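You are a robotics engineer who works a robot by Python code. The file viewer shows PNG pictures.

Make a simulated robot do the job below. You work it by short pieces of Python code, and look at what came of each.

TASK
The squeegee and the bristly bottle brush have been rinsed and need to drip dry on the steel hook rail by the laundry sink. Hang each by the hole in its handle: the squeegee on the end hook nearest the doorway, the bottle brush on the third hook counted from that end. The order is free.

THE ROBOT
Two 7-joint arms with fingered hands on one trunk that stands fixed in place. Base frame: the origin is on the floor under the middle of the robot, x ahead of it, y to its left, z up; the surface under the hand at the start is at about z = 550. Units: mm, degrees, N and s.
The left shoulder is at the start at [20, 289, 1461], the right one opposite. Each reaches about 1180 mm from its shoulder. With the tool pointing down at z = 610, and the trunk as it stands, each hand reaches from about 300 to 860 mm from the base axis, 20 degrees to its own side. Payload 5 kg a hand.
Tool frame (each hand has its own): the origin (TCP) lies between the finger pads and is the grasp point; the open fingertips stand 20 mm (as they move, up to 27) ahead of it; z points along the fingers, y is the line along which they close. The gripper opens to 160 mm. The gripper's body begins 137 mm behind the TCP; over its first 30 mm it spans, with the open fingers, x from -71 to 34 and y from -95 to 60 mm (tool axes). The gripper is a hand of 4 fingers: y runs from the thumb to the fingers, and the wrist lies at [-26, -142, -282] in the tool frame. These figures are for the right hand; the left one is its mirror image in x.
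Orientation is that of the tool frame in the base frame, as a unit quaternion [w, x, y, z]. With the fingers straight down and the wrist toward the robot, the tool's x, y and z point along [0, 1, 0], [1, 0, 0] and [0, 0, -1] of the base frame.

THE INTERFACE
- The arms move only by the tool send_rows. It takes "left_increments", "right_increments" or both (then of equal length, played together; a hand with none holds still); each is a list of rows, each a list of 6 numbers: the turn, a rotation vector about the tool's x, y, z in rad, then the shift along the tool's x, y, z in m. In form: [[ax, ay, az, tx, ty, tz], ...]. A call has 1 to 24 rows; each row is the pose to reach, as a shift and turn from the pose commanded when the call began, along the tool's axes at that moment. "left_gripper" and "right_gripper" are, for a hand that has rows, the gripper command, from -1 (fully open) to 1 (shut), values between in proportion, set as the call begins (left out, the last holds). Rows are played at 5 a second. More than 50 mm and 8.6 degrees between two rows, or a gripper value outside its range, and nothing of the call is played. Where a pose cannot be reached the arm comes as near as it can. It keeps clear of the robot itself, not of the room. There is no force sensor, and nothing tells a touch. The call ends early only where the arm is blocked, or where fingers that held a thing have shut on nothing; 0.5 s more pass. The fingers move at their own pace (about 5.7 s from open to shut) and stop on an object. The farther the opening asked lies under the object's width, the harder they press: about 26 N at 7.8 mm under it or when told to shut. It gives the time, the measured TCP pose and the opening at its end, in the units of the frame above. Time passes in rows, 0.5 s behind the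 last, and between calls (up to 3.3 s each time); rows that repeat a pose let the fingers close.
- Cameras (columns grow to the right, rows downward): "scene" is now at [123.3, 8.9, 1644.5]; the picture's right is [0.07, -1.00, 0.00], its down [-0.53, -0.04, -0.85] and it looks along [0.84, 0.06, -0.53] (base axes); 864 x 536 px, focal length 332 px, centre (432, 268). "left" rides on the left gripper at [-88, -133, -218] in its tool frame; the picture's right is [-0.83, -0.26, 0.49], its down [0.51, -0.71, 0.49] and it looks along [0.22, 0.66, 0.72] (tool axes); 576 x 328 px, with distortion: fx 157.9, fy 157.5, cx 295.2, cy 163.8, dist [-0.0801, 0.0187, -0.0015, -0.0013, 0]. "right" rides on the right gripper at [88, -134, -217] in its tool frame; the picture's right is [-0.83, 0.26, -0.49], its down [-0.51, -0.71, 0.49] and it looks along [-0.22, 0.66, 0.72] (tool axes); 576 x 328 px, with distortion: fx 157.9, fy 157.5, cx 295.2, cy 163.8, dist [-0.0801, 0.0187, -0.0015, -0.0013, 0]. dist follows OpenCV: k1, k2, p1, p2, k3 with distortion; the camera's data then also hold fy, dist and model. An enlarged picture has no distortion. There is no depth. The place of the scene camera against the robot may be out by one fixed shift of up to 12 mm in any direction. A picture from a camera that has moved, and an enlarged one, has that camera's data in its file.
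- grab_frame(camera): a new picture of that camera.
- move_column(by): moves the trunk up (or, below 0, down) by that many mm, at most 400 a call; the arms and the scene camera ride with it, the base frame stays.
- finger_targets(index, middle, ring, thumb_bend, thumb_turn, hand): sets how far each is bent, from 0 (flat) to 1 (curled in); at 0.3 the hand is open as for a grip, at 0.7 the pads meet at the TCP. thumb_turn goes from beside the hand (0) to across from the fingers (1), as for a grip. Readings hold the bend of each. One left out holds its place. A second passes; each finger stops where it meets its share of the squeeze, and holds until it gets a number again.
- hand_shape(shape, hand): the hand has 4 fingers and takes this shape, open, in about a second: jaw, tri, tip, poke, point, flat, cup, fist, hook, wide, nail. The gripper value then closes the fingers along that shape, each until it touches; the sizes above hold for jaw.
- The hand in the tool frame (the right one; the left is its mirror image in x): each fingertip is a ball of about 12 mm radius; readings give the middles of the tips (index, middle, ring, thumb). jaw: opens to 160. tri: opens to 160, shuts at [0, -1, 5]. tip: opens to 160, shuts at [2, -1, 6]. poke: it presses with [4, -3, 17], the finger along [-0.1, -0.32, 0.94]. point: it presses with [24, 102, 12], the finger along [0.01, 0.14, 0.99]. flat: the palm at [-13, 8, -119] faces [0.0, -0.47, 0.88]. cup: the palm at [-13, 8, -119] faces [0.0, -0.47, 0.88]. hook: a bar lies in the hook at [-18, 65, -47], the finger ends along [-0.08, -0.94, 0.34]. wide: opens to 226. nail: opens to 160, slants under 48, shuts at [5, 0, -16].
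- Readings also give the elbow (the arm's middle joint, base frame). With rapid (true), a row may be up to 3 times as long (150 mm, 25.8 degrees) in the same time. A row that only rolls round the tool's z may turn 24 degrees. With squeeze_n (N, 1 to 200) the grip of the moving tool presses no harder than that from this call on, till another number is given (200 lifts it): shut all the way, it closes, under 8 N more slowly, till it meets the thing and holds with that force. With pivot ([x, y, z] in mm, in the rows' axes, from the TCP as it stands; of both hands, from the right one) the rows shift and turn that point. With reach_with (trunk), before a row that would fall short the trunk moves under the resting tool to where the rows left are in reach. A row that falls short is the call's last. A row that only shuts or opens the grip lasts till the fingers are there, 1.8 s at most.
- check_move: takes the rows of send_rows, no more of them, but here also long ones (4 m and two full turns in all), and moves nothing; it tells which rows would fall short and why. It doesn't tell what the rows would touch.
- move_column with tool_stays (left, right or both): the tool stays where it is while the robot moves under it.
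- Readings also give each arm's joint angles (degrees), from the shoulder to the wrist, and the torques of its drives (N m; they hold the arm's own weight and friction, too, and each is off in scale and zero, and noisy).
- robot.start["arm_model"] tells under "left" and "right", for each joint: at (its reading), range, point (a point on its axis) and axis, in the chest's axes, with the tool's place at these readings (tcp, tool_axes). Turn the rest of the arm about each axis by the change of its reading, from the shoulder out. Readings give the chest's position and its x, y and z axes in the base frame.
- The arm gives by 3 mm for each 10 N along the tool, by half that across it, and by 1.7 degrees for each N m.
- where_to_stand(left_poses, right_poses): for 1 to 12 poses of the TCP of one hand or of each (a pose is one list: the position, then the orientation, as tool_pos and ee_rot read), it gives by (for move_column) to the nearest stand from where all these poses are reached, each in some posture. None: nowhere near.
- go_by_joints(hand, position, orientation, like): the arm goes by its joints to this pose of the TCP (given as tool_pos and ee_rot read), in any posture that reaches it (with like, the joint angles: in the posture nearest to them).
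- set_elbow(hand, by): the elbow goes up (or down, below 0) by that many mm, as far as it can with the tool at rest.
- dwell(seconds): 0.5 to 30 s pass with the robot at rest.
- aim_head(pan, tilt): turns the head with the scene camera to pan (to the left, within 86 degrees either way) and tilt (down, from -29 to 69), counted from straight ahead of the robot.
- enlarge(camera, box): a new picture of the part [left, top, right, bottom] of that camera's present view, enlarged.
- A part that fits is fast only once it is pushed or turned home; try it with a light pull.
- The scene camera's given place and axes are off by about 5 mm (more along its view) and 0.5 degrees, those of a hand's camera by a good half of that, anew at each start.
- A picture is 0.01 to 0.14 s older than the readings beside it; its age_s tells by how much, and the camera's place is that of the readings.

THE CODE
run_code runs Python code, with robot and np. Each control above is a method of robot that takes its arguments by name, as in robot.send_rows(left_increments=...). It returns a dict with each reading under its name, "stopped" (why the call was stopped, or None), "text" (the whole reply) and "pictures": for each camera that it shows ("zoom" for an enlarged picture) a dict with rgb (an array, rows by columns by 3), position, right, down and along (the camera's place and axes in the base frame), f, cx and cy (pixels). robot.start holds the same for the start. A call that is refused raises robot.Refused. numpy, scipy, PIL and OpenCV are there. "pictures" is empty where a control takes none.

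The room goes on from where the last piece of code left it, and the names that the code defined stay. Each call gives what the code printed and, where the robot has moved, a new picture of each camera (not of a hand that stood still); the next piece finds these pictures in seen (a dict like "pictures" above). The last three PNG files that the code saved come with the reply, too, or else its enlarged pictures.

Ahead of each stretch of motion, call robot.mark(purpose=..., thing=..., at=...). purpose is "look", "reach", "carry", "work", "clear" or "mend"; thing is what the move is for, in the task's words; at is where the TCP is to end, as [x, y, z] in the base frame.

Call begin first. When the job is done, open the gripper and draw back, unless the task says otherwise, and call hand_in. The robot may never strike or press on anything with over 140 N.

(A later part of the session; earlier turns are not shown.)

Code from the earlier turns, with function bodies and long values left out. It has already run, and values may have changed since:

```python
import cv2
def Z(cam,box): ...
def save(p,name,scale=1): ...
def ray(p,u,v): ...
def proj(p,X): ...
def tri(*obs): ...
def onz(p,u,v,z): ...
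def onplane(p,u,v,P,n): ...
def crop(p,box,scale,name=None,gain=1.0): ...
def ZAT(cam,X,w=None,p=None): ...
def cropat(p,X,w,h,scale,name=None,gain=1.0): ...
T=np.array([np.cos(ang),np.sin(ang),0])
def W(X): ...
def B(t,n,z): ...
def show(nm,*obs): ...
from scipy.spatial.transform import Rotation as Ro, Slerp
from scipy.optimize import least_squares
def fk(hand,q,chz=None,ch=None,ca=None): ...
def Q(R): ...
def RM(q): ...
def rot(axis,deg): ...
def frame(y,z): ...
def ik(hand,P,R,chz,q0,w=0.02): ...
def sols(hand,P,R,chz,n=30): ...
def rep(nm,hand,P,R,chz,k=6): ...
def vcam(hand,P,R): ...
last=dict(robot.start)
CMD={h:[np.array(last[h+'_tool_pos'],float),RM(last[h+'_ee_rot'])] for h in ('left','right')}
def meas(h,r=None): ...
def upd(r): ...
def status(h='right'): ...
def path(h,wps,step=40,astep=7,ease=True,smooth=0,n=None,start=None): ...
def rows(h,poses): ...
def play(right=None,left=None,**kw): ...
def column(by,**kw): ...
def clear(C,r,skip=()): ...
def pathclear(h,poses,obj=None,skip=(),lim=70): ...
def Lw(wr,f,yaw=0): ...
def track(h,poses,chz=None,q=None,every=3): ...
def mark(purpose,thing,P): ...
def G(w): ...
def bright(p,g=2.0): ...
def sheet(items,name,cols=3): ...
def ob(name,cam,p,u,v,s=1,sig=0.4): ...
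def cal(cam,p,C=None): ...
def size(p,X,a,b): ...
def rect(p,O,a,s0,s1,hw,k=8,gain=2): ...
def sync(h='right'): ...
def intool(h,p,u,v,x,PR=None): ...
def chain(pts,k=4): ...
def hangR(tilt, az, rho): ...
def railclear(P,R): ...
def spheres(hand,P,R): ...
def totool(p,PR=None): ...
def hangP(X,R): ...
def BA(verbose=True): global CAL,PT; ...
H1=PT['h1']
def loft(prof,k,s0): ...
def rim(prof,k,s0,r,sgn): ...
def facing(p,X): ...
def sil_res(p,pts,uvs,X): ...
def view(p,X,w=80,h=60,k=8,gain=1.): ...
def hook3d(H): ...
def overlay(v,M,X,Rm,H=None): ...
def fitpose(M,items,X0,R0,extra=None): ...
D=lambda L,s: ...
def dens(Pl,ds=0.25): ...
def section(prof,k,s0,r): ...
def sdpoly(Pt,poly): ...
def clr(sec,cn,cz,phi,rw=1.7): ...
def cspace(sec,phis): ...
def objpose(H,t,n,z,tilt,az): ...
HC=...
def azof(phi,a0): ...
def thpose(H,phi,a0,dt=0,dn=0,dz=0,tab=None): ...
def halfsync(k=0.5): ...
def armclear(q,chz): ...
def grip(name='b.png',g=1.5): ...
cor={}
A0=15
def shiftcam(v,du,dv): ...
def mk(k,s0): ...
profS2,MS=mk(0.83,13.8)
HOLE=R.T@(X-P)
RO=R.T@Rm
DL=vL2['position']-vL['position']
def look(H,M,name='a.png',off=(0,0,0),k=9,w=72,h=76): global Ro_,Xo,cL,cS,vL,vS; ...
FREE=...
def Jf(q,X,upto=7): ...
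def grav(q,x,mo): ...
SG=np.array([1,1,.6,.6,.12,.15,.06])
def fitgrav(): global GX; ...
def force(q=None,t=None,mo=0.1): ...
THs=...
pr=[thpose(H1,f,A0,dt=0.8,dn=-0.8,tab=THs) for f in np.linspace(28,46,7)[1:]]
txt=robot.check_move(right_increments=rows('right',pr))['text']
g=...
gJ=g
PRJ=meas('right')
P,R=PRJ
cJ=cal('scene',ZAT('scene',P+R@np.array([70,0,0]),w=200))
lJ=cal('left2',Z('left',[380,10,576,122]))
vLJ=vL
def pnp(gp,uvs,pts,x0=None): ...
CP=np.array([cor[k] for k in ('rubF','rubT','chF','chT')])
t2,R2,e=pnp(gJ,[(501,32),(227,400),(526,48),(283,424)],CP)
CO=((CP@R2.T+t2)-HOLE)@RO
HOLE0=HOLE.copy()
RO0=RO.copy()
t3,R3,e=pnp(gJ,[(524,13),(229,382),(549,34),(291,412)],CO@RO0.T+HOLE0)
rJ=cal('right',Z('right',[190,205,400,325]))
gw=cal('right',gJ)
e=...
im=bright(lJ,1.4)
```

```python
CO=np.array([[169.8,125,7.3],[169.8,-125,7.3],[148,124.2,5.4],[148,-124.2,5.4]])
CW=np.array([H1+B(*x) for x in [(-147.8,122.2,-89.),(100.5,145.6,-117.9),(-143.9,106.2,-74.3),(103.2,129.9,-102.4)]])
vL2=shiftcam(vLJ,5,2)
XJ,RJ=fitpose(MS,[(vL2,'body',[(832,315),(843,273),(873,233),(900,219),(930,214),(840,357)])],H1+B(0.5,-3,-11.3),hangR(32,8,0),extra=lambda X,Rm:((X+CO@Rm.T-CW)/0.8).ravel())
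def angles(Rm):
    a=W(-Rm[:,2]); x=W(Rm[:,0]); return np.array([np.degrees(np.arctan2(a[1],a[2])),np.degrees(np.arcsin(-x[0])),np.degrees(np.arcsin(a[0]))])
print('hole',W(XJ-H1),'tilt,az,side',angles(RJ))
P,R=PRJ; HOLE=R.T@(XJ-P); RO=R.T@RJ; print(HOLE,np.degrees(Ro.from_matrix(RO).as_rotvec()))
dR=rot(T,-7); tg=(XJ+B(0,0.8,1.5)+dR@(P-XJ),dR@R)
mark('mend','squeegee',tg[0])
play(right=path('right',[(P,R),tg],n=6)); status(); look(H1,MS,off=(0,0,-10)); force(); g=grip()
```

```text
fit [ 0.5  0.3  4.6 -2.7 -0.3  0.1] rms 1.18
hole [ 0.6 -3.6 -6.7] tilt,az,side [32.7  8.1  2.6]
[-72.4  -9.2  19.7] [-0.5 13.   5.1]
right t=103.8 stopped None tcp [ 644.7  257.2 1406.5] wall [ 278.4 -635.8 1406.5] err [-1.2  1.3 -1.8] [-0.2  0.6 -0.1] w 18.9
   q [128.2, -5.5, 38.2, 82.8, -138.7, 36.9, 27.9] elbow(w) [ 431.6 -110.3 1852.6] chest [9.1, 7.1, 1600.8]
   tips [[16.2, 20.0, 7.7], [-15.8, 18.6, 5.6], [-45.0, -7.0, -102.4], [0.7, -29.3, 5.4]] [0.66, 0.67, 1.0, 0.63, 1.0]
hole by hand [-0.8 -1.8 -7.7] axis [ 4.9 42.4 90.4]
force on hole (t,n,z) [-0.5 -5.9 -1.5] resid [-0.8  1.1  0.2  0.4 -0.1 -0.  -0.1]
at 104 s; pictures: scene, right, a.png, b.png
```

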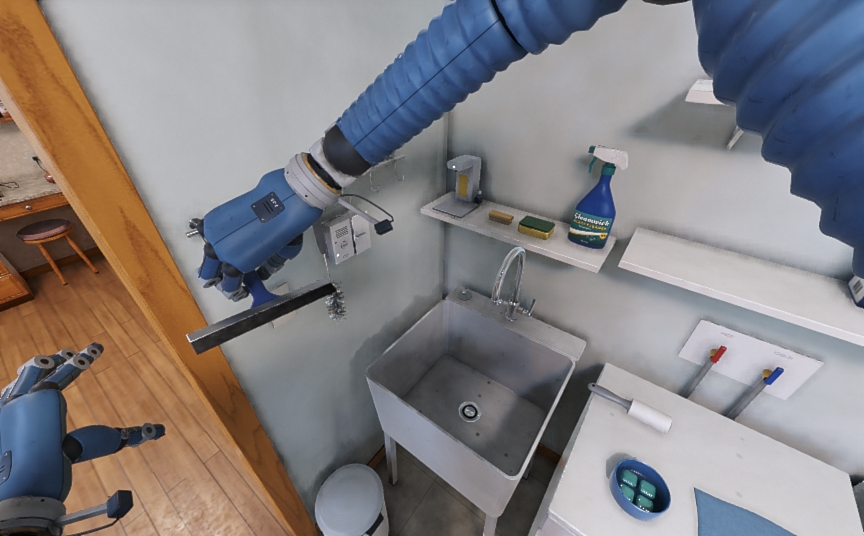

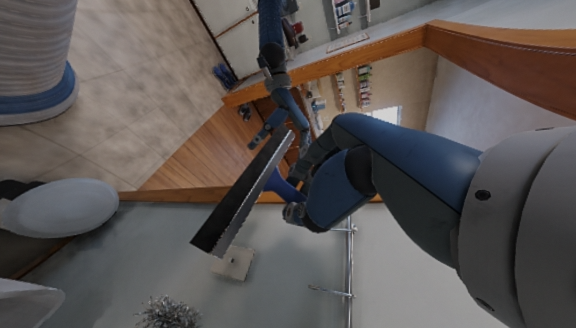

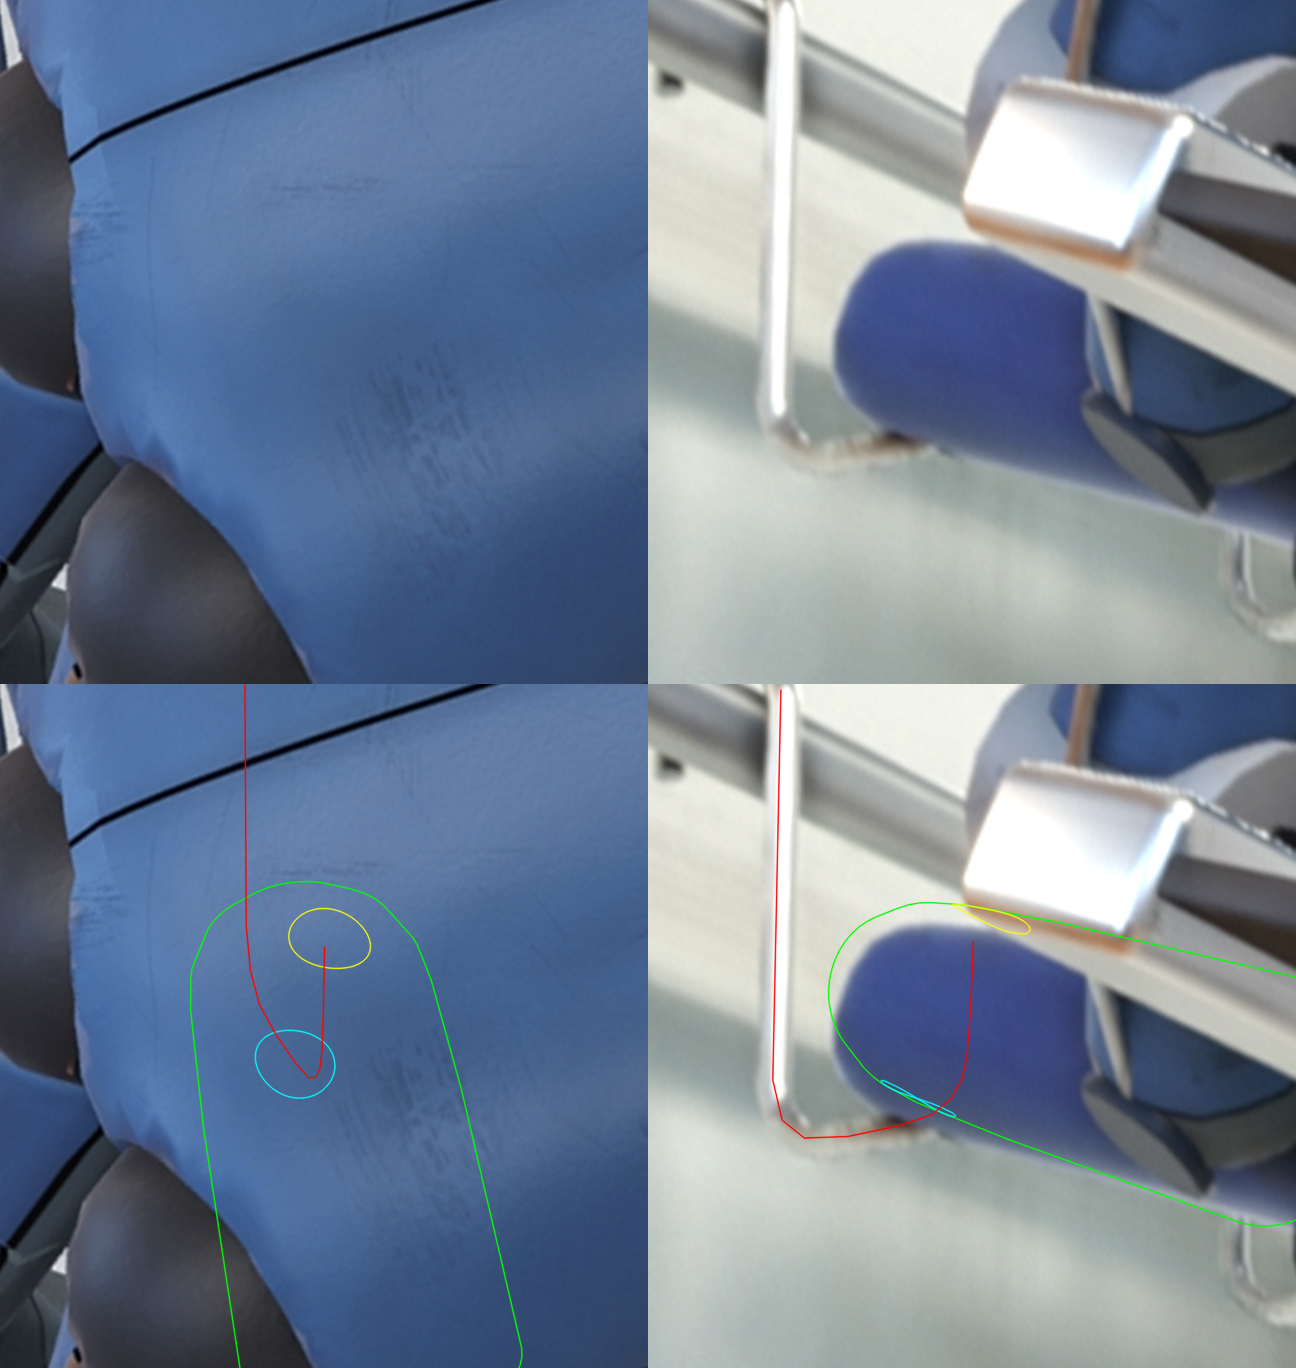

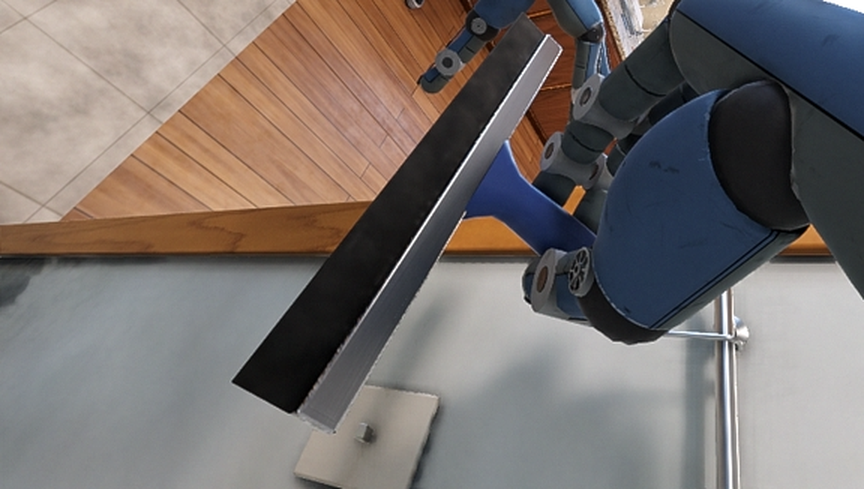

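```python
P,R=meas('right'); cK=cal('scene',ZAT('scene',P+R@np.array([70,0,0]),w=200)); gK=cal('right',g)
CWp=P+(HOLE+CO@RO.T)@R.T
def corners(name='b.png'):
    P,R=meas('right'); CWp=P+(HOLE+CO@RO.T)@R.T
    vs=[]
    for X in ((CWp[0]+CWp[2])/2,(CWp[1]+CWp[3])/2):
        vs+=[view(cal('scene',ZAT('scene',X,w=110)),X,44,44,7,1.6),view(cal('right',ZAT('right',X)),X,44,44,7,2.0)]
    sh=sheet(vs,name,4); 
    for i,v in enumerate(sh): print(np.round(proj(v,CWp[[i//2,i//2+2]])).ravel())
    return sh
shK=corners()
vL2=shiftcam(vL,4,4)
XK,RK=fitpose(MS,[(vL2,'body',[(833,345),(843,300),(868,262),(900,243),(940,239),(990,246),(842,385),(868,418),(1000,468),(1100,490)]),(vL2,'bot',[(885,428),(957,459)])],P+R@HOLE,R@RO,extra=lambda X,Rm:np.r_[((X+CO@Rm.T-CWp)/1.5).ravel(),W(X-H1)[0]/1.5])
print('hole',W(XK-H1),'tilt,az,side',angles(RK),R.T@(XK-P))
save(overlay(vL2,MS,XK,RK,H1)['rgb'][:684,648:],'a.png')
```

```text
[148. 225. 160.  84.]
[398. 196. 526. 112.]
[799. 221. 741.  88.]
[1060.  229. 1096.   80.]
fit [ 0.7  0.1 -1.9  0.   0.9  0.1] rms 1.67
hole [-0.4 -2.4 -9.6] tilt,az,side [24.2  8.   2.9] [-71.7  -9.7  21.6]
at 104 s; pictures: b.png, a.png
```

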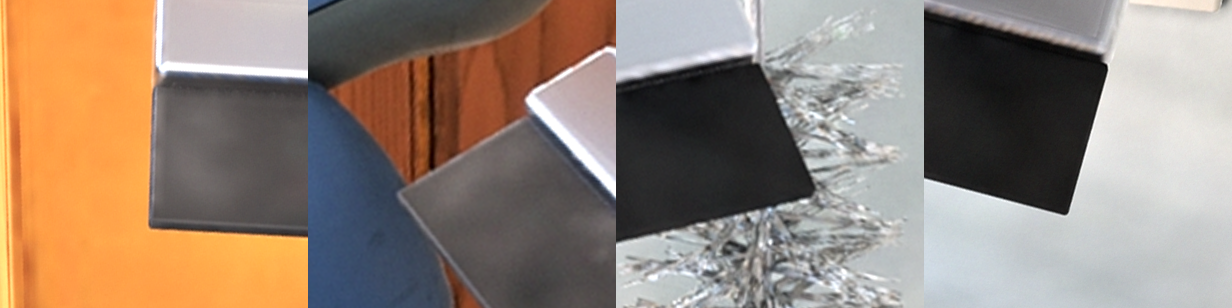

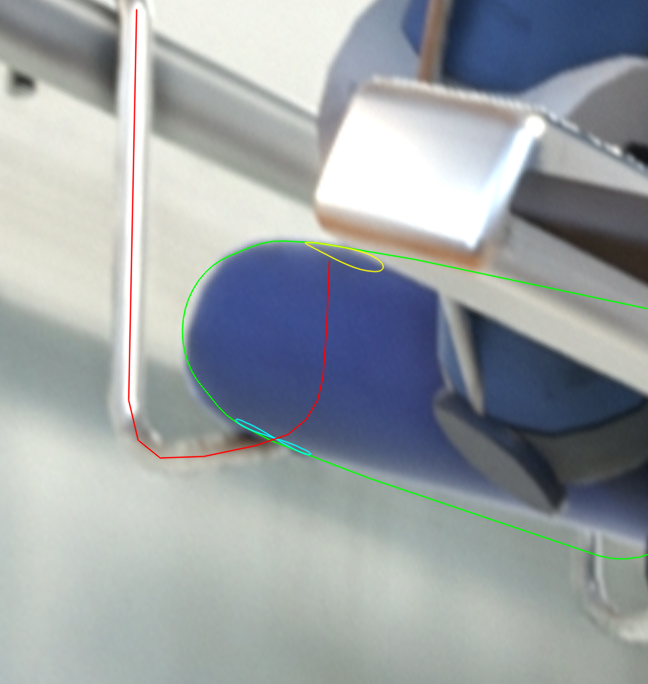

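```python
HOLE=R.T@(XK-P)+np.array([0.6,0,0.3]); RO=R.T@RK
SQo=np.concatenate([chain([[0,0,0,14],[125,0,2,14]],6),chain([[140,-120,4,8],[140,120,4,8]],14),chain([[166,-122,7,5],[166,122,7,5]],14)])
def sq_tool(): return np.c_[HOLE+SQo[:,:3]@RO.T,SQo[:,3]]
def leftclear(P,R):
    C,r=spheres('left',*meas('left')); s=np.r_[sq_tool(),HC]; X=P+s[:,:3]@R.T
    return (np.linalg.norm(X[:,None]-C[None],axis=2)-s[:,3:]-r[None]).min()
q=np.array(last['right_joint angles'])
for tilt,az in [(22,8),(22,25),(22,45),(35,45),(45,45),(55,45),(65,45),(72,25),(85,0),(22,68),(45,68),(65,68)]:
    P_,R_=objpose(H1,0,np.interp(tilt,THs[:,2],THs[:,0]),np.interp(tilt,THs[:,2],THs[:,1]),tilt,az); s=sq_tool()[2:]
    q,e=ik('right',P_,R_,1601,q,w=0.05)
    print(tilt,az,'left %.0f'%leftclear(P_,R_),{k:round(v) for k,v in clear(*spheres('right',P_,R_)).items() if v<40},{k:round(v) for k,v in clear(P_+s[:,:3]@R_.T,s[:,3]).items() if v<40},np.round(q),round(e,1))
```

```text
22 8 left 139 {} {'hook1': 22} [ 130.  -10.   36.   80. -139.   38.   33.] 0.0
22 25 left 129 {} {'hook1': 23} [ 130.   -7.   42.   88. -130.   21.   35.] 0.0
22 45 left 97 {} {'hook1': 25} [ 123.   -1.   56.   94. -129.   -5.   42.] 0.1
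35 45 left 92 {} {'hook1': 23} [ 101.   10.   73.  101. -158.  -22.   42.] 0.1
45 45 left 88 {} {'hook1': 23} [  76.   13.   93.  103. -163.  -27.   16.] 0.1
55 45 left 86 {} {'hook1': 24} [  53.   11.  111.  102. -163.  -24.  -12.] 0.1
65 45 left 85 {} {'hook1': 26} [  42.    7.  118.   98. -163.  -12.  -28.] 0.0
72 25 left 100 {} {'hook1': 26} [  55.   14.  103.   92. -163.    4.  -32.] 0.0
85 0 left 131 {} {'casing': 36, 'hook1': 28} [  65.   14.   91.   81. -163.   19.  -50.] 0.0
22 68 left 105 {'wall': 40, 'casing': 17, 'rail': 21} {'wall': 24, 'casing': 5, 'hook1': 27} [  74.   -2.  111.   94. -142.  -64.   13.] 0.1
45 68 left 115 {'casing': 26, 'rail': 29} {'wall': 28, 'casing': 8, 'hook1': 26} [  27.  -18.  143.  103. -163.  -53.  -38.] 17.1
65 68 left 103 {'casing': 30, 'rail': 32} {'wall': 37, 'casing': 13, 'hook1': 28} [  20.  -13.  137.   99. -163.  -20.  -42.] 0.0
at 104 s; pictures: none, as the robot has not moved
```

```python
def ik3(P,R,q3,q0,chz=1601):
    def f(q):
        p,r,_,_=fk('right',q,chz); return np.r_[p-P,300*Ro.from_matrix(r@R.T).as_rotvec(),(q[2]-q3)]
    q=least_squares(f,q0).x
    if q[5]<0: q[4]+=180;q[5]*=-1;q[6]+=180
    return (q+180)%360-180
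for tilt,az in [(22,8),(22,25),(22,35),(22,45),(35,45),(45,45),(55,45),(65,45),(72,25),(85,0)]:
    P_,R_=objpose(H1,0,np.interp(tilt,THs[:,2],THs[:,0]),np.interp(tilt,THs[:,2],THs[:,1]),tilt,az)
    print(tilt,az,[np.round(ik3(P_,R_,q3,np.array([110,5,q3,90,-130,30,30.]))[[1,4,5,6]]).astype(int).tolist() for q3 in (25,45,70,100)])
print(robot.check_move(right_increments=rows('right',[objpose(H1,0,-2,-9.5,22,a_) for a_ in np.linspace(8,45,8)]+[objpose(H1,0,np.interp(f,THs[:,2],THs[:,0]),np.interp(f,THs[:,2],THs[:,1]),f,45) for f in range(26,66,4)]))['text'])
```

```text
22 8 [[-18, -121, 46, 23], [-4, -159, 34, 45], [7, 148, 36, 81], [8, 108, 54, 101]]
22 25 [[-21, -99, 38, 20], [-4, -140, 19, 43], [7, 128, 21, 115], [9, 91, 45, 130]]
22 35 [[-24, -84, 35, 18], [-6, -115, 11, 28], [7, 102, 17, 150], [9, 78, 44, 149]]
22 45 [[-28, -70, 33, 18], [-8, -66, 8, -10], [5, 73, 19, -172], [7, 65, 45, 168]]
35 45 [[-28, -44, 45, -14], [-6, -33, 26, -54], [9, 16, 21, -129], [11, 43, 37, 176]]
45 45 [[-26, -35, 56, -30], [-4, -34, 39, -63], [10, -13, 26, -112], [13, 24, 30, -177]]
55 45 [[-25, -33, 67, -42], [-3, -40, 50, -69], [11, -35, 32, -102], [13, -1, 22, -164]]
65 45 [[-23, -35, 76, -52], [-3, -48, 59, -72], [10, -55, 38, -94], [13, -40, 16, -135]]
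72 25 [[-16, -55, 71, -67], [1, -69, 52, -79], [13, -84, 29, -87], [15, -130, 5, -62]]
85 0 [[-11, -72, 66, -85], [2, -90, 48, -88], [12, -118, 29, -80], [14, 172, 18, -31]]
every row is in reach
right fingertips at the last pose, as now bent (base frame): [[638.0, 345.0, 1378.0], [655.0, 333.0, 1403.0], [594.0, 244.0, 1444.0], [661.0, 301.0, 1364.0]]
at 104 s; pictures: scene
```

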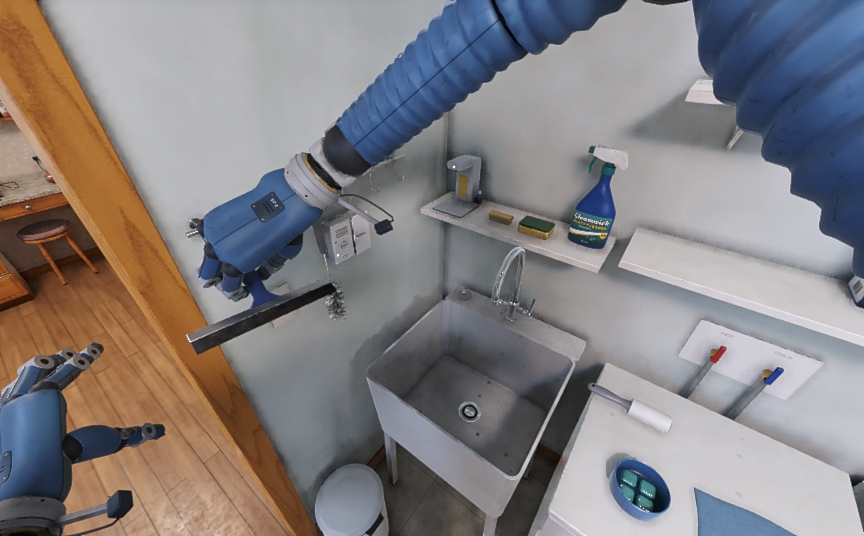

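```python
def state():
    P,R=meas('right'); print('hole',W(P+R@HOLE-H1),'tilt,az,side',angles(R@RO),'| cmd hole',W(CMD['right'][0]+CMD['right'][1]@HOLE-H1))
def go(t,n,z,tilt,az,k=6):
    P0,R0=CMD['right']; X0=P0+R0@HOLE; P1,R1=objpose(H1,t,n,z,tilt,az); X1=P1+R1@HOLE
    sl=Slerp([0,1],Ro.from_matrix([R0,R1])); ps=[]
    for s in np.linspace(0,1,k+1)[1:]:
        Rr=sl(s).as_matrix(); ps.append((X0+(X1-X0)*s-Rr@HOLE,Rr))
    txt=robot.check_move(right_increments=rows('right',ps))['text']
    if not txt.startswith('every row'): print(txt); return None
    play(right=ps); print('q',last['right_joint angles'],'chest',last['chest position']); state(); return force()
sync(); state()
mark('mend','squeegee',objpose(H1,0,-3,-9.5,21,45)[0])
F=go(-0.3,-2.8,-9.5,21,26,7)
look(H1,MS,off=(0,0,-10)); g=grip()
```

```text
hole [ -0.4  -2.1 -10.3] tilt,az,side [24.2  8.   2.9] | cmd hole [ -0.4  -2.1 -10.3]
q [131.8, -6.3, 41.7, 90.0, -128.7, 20.2, 35.9] chest [8.7, 7.0, 1601.3]
hole [-0.7 -1.3 -7.4] tilt,az,side [21.2 26.  -0.3] | cmd hole [-0.3 -2.8 -9.5]
force on hole (t,n,z) [-0.7 -7.4 -2.5] resid [-1.   2.   0.2  1.9 -0.2 -0.1 -0.1]
hole by hand [-0.7 -1.3 -7.4] axis [-0.6 36.2 93.2]
at 106 s; pictures: scene, right, a.png, b.png
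```

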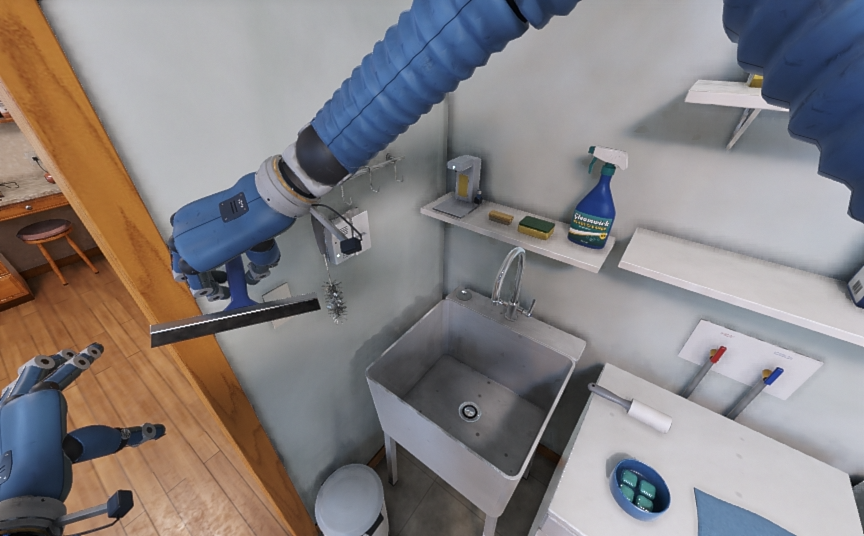

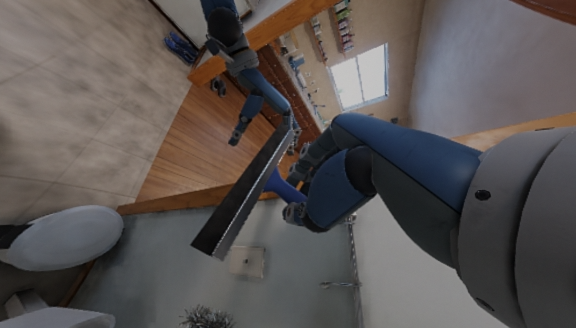

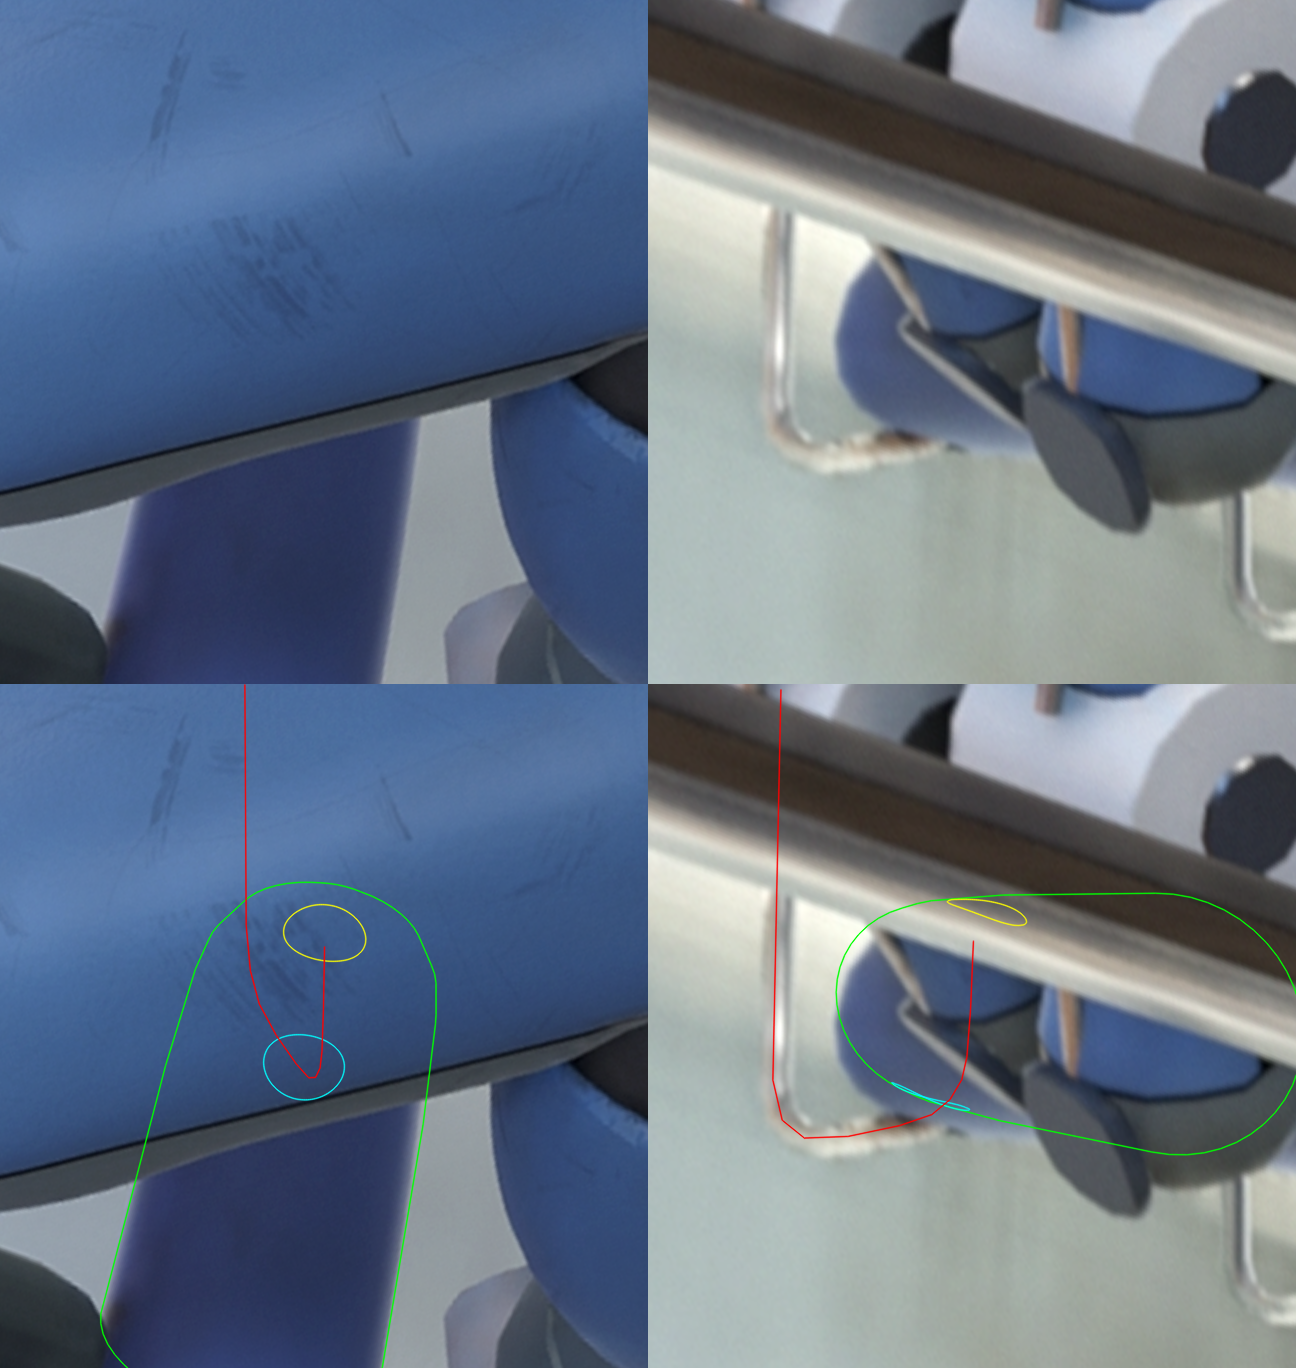

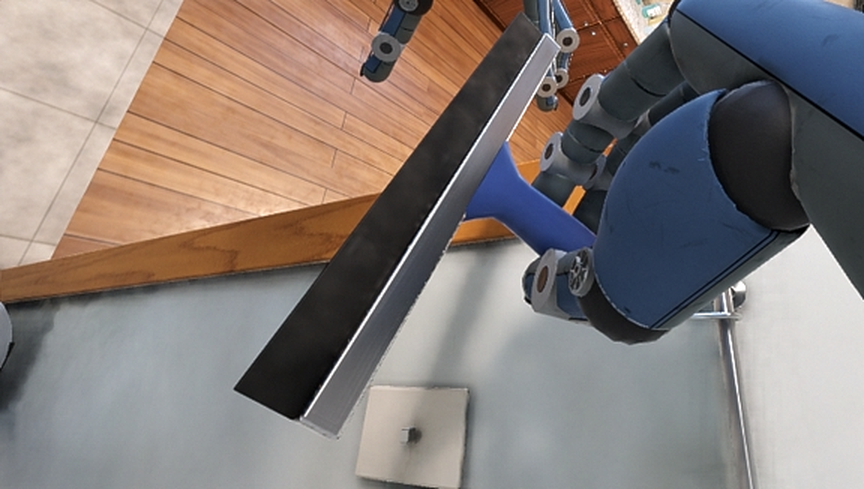

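```python
shK2=corners(); vLs=vL
def tricorn(sh,pts):
    out=[tri((sh[0],*pts[0]),(sh[1],*pts[1])),tri((sh[2],*pts[2]),(sh[3],*pts[3]))]
    print([e.max().round(1) for X,e in out],np.linalg.norm(out[0][0]-out[1][0]).round(1)); return np.array([X for X,e in out])
CK=tricorn(shK,[(150,226),(397,195),(814,196),(1068,214)]); print(W(CK[0]-H1),W(CK[1]-H1), np.linalg.norm(CK.mean(0)-XK))
```

```text
[121. 215. 187.  94.]
[394. 189. 530. 119.]
[774. 223. 767.  86.]
[1050.  225. 1106.   83.]
[np.float64(0.1), np.float64(0.4)] 250.9
[-148.1  135.   -71.6] [100.4 162.1 -92.7] 169.08440917648784
at 106 s; pictures: b.png
```

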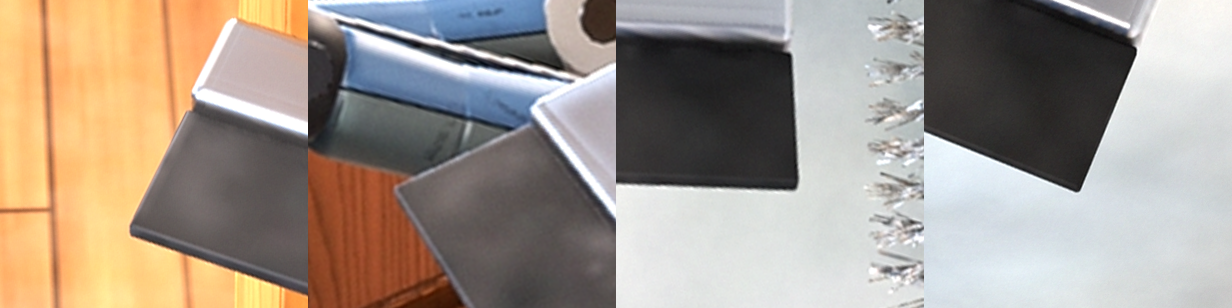

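```python
def posefrom(C,Xh):
    y=C[0]-C[1]; y/=np.linalg.norm(y); m=C.mean(0)-Xh; print('lat',(m@y).round(1),'len',np.linalg.norm(m).round(1))
    x=m-y*(m@y); x/=np.linalg.norm(x); Rm=np.stack([x,y,np.cross(x,y)],1)@rot([0,1,0],2.46)
    return C.mean(0)-169.1*x,Rm
X1,R1=posefrom(CK,H1+B(0,-2.3,-10.2)); print(W(X1-H1),angles(R1))
CK2=tricorn(shK2,[(131,233),(395,189),(797,187),(1078,190)])
X2,R2=posefrom(CK2,H1+B(0,-2.3,-10.4)); print(W(X2-H1),angles(R2))
P,R=meas('right'); print(R.T@(X2-P),np.degrees(Ro.from_matrix(R.T@R2).as_rotvec()),HOLE,np.degrees(Ro.from_matrix(RO).as_rotvec()))
def wrench(mo=0.1):
    q=last['right_joint angles']; t=last['right_joint torques']; P,R,pts,axs=fk('right',q)
    d=-(np.array(t)-grav(q,GX,mo)); J=np.c_[Jf(q,P+R@HOLE),axs]
    F=np.linalg.lstsq(np.r_[J/SG[:,None],np.diag([.02,.02,.02,1,1,1])],np.r_[d/SG,np.zeros(6)],rcond=None)[0]
    with np.printoptions(precision=2): print('F',W(F[:3]),'M',W(F[3:]))
    return W(F[:3]),W(F[3:])
wrench(); print(last['right_fingertips'])
```

```text
lat 1.4 len 168.8
[ -1.3  -2.7 -10. ] [23.3  7.6  2. ]
[np.float64(1.3), np.float64(0.8)] 250.5
lat 2.8 len 167.8
[-2.  -4.5 -9.5] [19.7 24.5 -0.1]
[-71.9  -7.6  25.3] [-0.4 15.4  3.7] [-71.1  -9.7  21.9] [-0.5 13.9  5.2]
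F [-0.98 -1.59 -2.67] M [ 1.22  0.22 -0.45]
[[15.9, 19.9, 6.0], [-15.8, 18.6, 5.6], [-45.0, -7.0, -102.4], [-1.8, -27.8, 5.1]]
at 106 s; pictures: none, as the robot has not moved
```

```python
F=go(-0.6,-4.8,-11,22,46,8)
look(H1,MS,off=(0,0,-10)); g=grip()
```

```text
q [120.7, 1.2, 60.1, 95.7, -123.3, -10.4, 33.8] chest [9.2, 6.3, 1602.0]
hole [-0.6 -4.1 -8.1] tilt,az,side [22.2 45.9 -0.6] | cmd hole [ -0.6  -4.8 -11. ]
force on hole (t,n,z) [ 1.  -0.1  0.2] resid [-2.6  0.6  1.4  0.3  0.  -0.2 -0. ]
hole by hand [-0.6 -4.1 -8.1] axis [-1.  37.8 92.6]
at 108 s; pictures: scene, right, a.png, b.png
```

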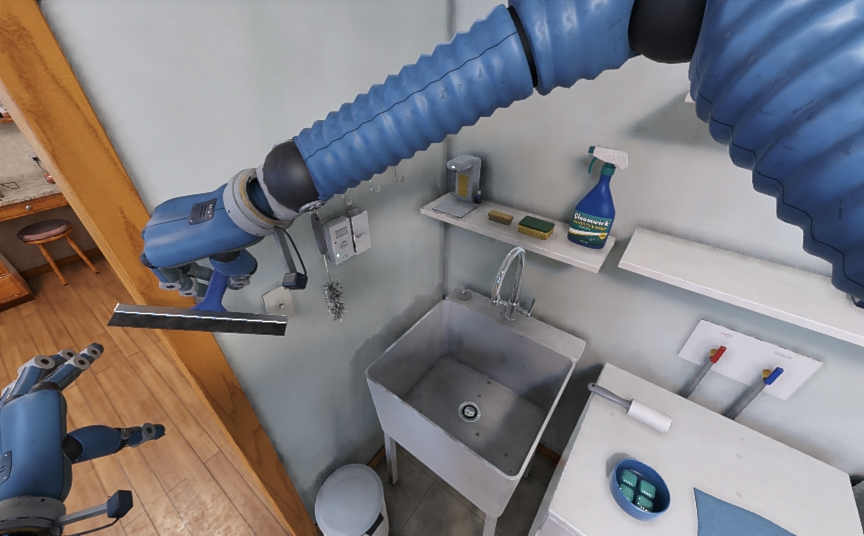

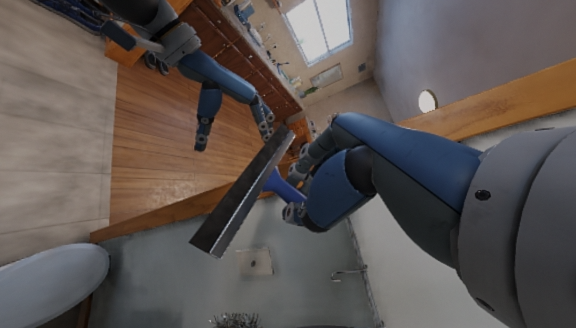

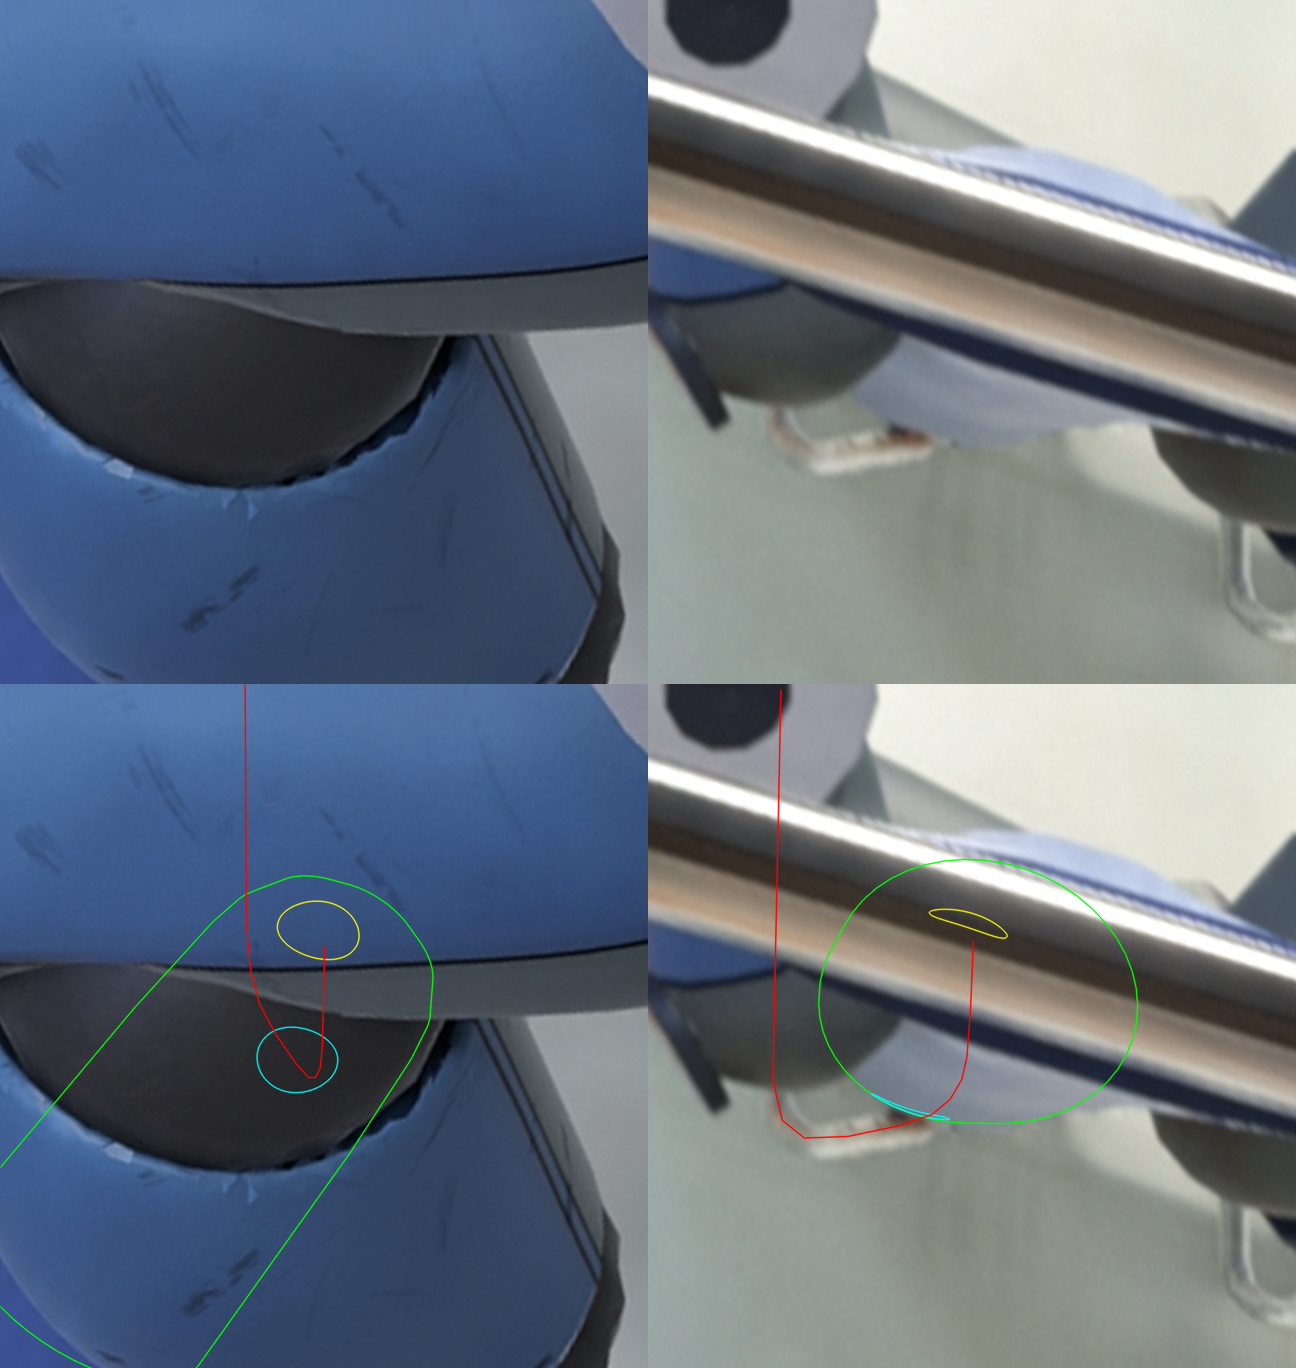

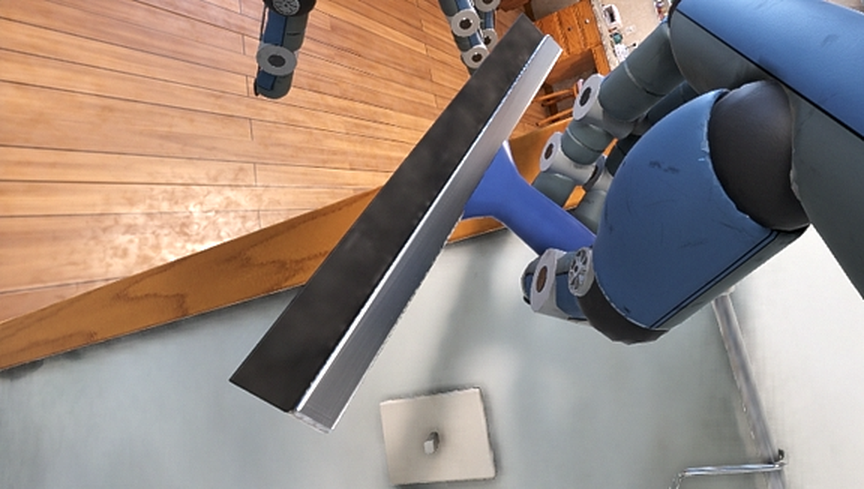

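```python
FREE.append((last['right_joint angles'],last['right_joint torques'],0.1))
sync(); mark('carry','squeegee',objpose(H1,0,-14,-20,88,0)[0])
F=go(-0.4,-4.8,-11.2,28,46,4)
look(H1,MS,off=(0,0,-10)); g=grip()
```

```text
q [108.2, 7.5, 70.5, 99.1, -139.0, -19.4, 34.1] chest [8.9, 6.0, 1602.0]
hole [  0.9  -4.5 -10.8] tilt,az,side [28.1 46.1  0.2] | cmd hole [ -0.4  -4.8 -11.2]
force on hole (t,n,z) [-0.   0.8  2. ] resid [-4.4 -0.4  1.5  1.1  0.1 -0.3 -0.1]
hole by hand [  0.9  -4.5 -10.8] axis [ 0.4 47.1 88.2]
at 109 s; pictures: scene, right, a.png, b.png
```

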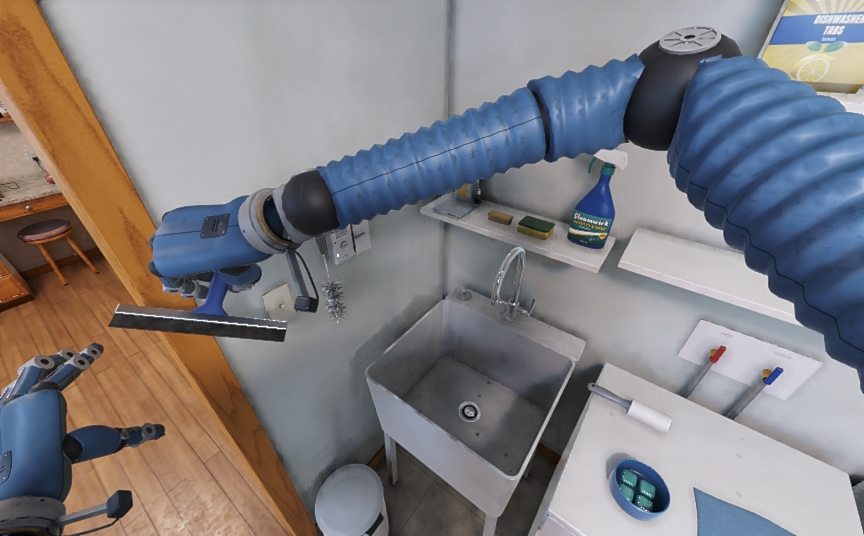

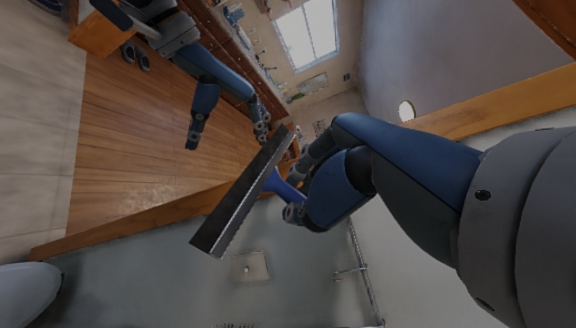

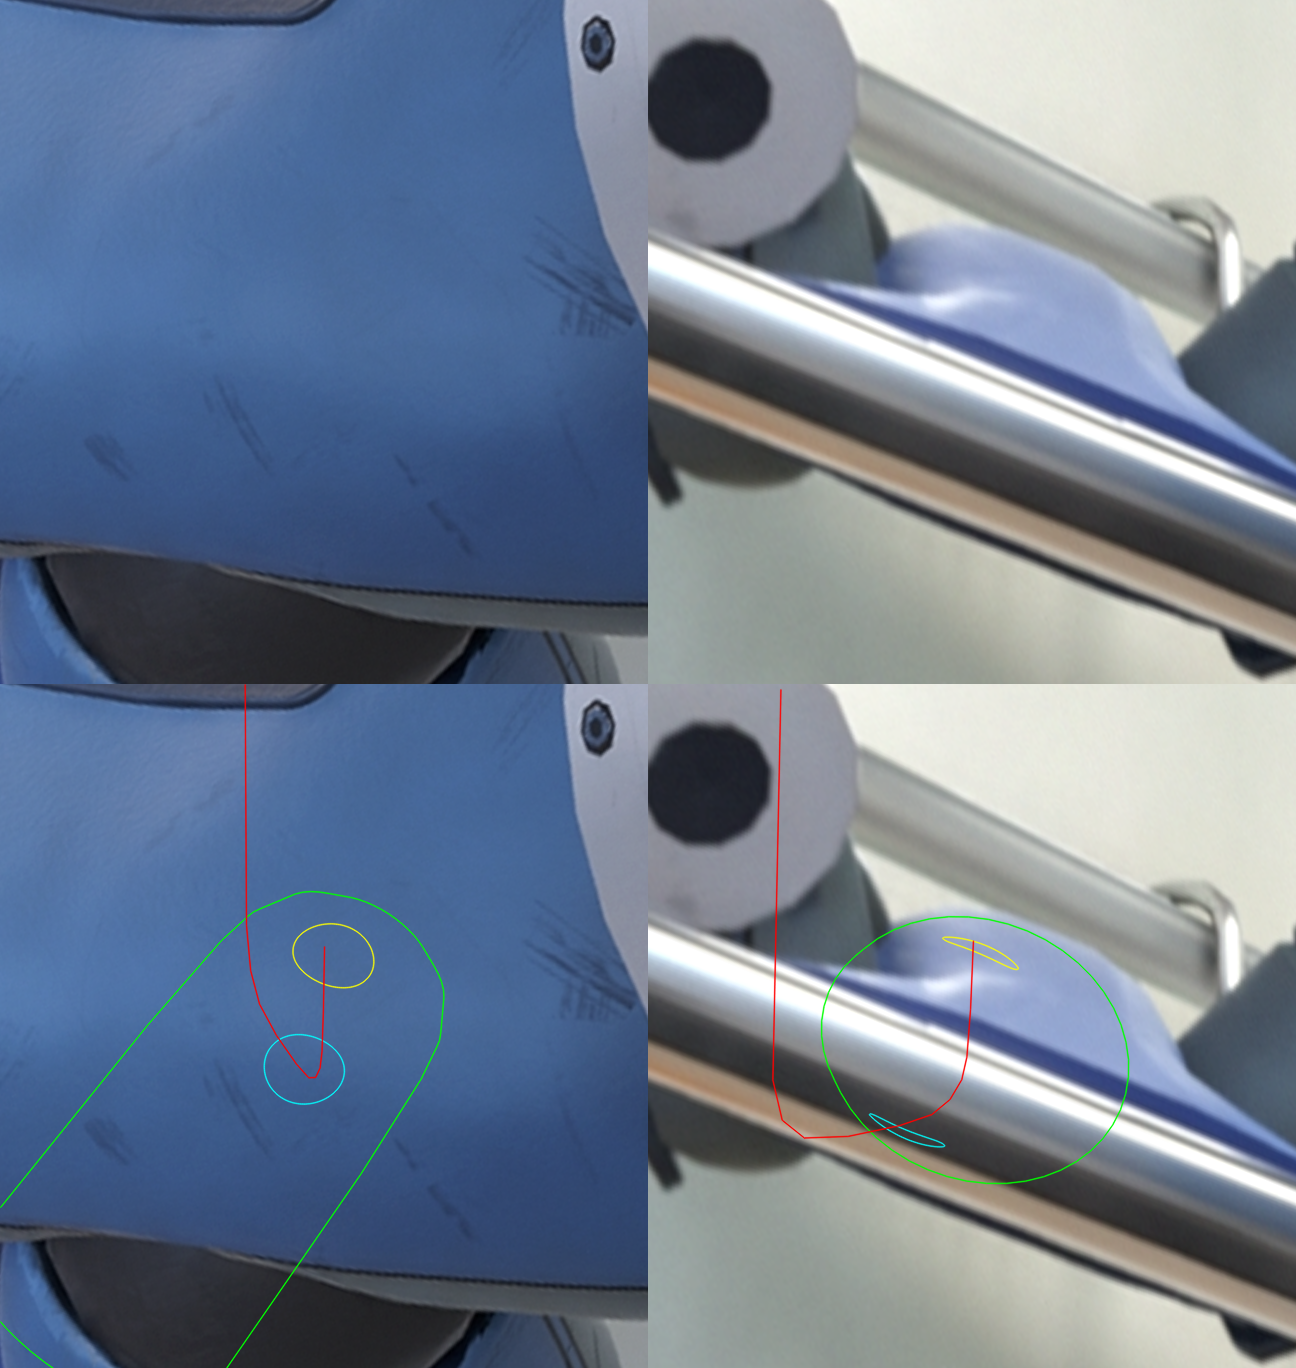

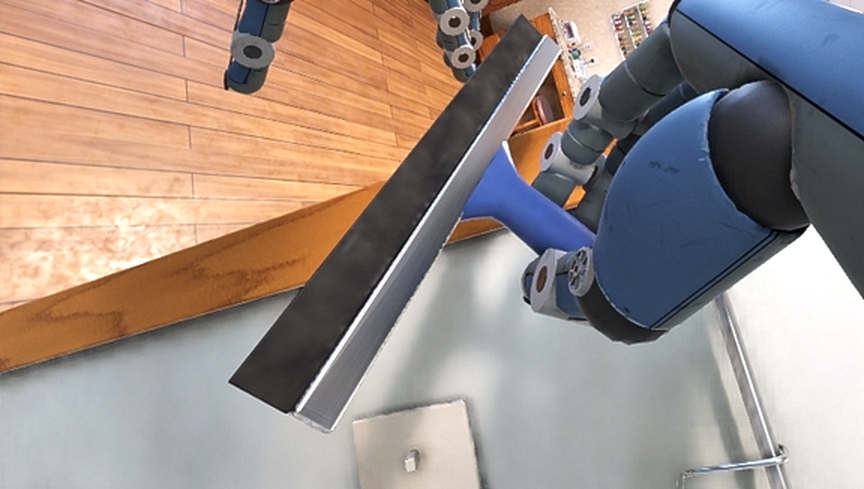

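```python
F=go(-0.4,-5.3,-12.8,34,46,4)
look(H1,MS,off=(0,0,-10)); g=grip()
```

```text
q [98.5, 10.8, 77.2, 102.1, -152.4, -25.0, 34.5] chest [8.5, 5.0, 1601.0]
hole [  1.   -5.5 -13.3] tilt,az,side [34.2 46.2 -0.1] | cmd hole [ -0.4  -5.3 -12.8]
force on hole (t,n,z) [0.9 0.6 2.4] resid [-4.  -0.3  0.9  0.7  0.  -0.1 -0.1]
hole by hand [  1.   -5.5 -13.3] axis [-0.1 56.2 82.7]
at 111 s; pictures: scene, right, a.png, b.png
```

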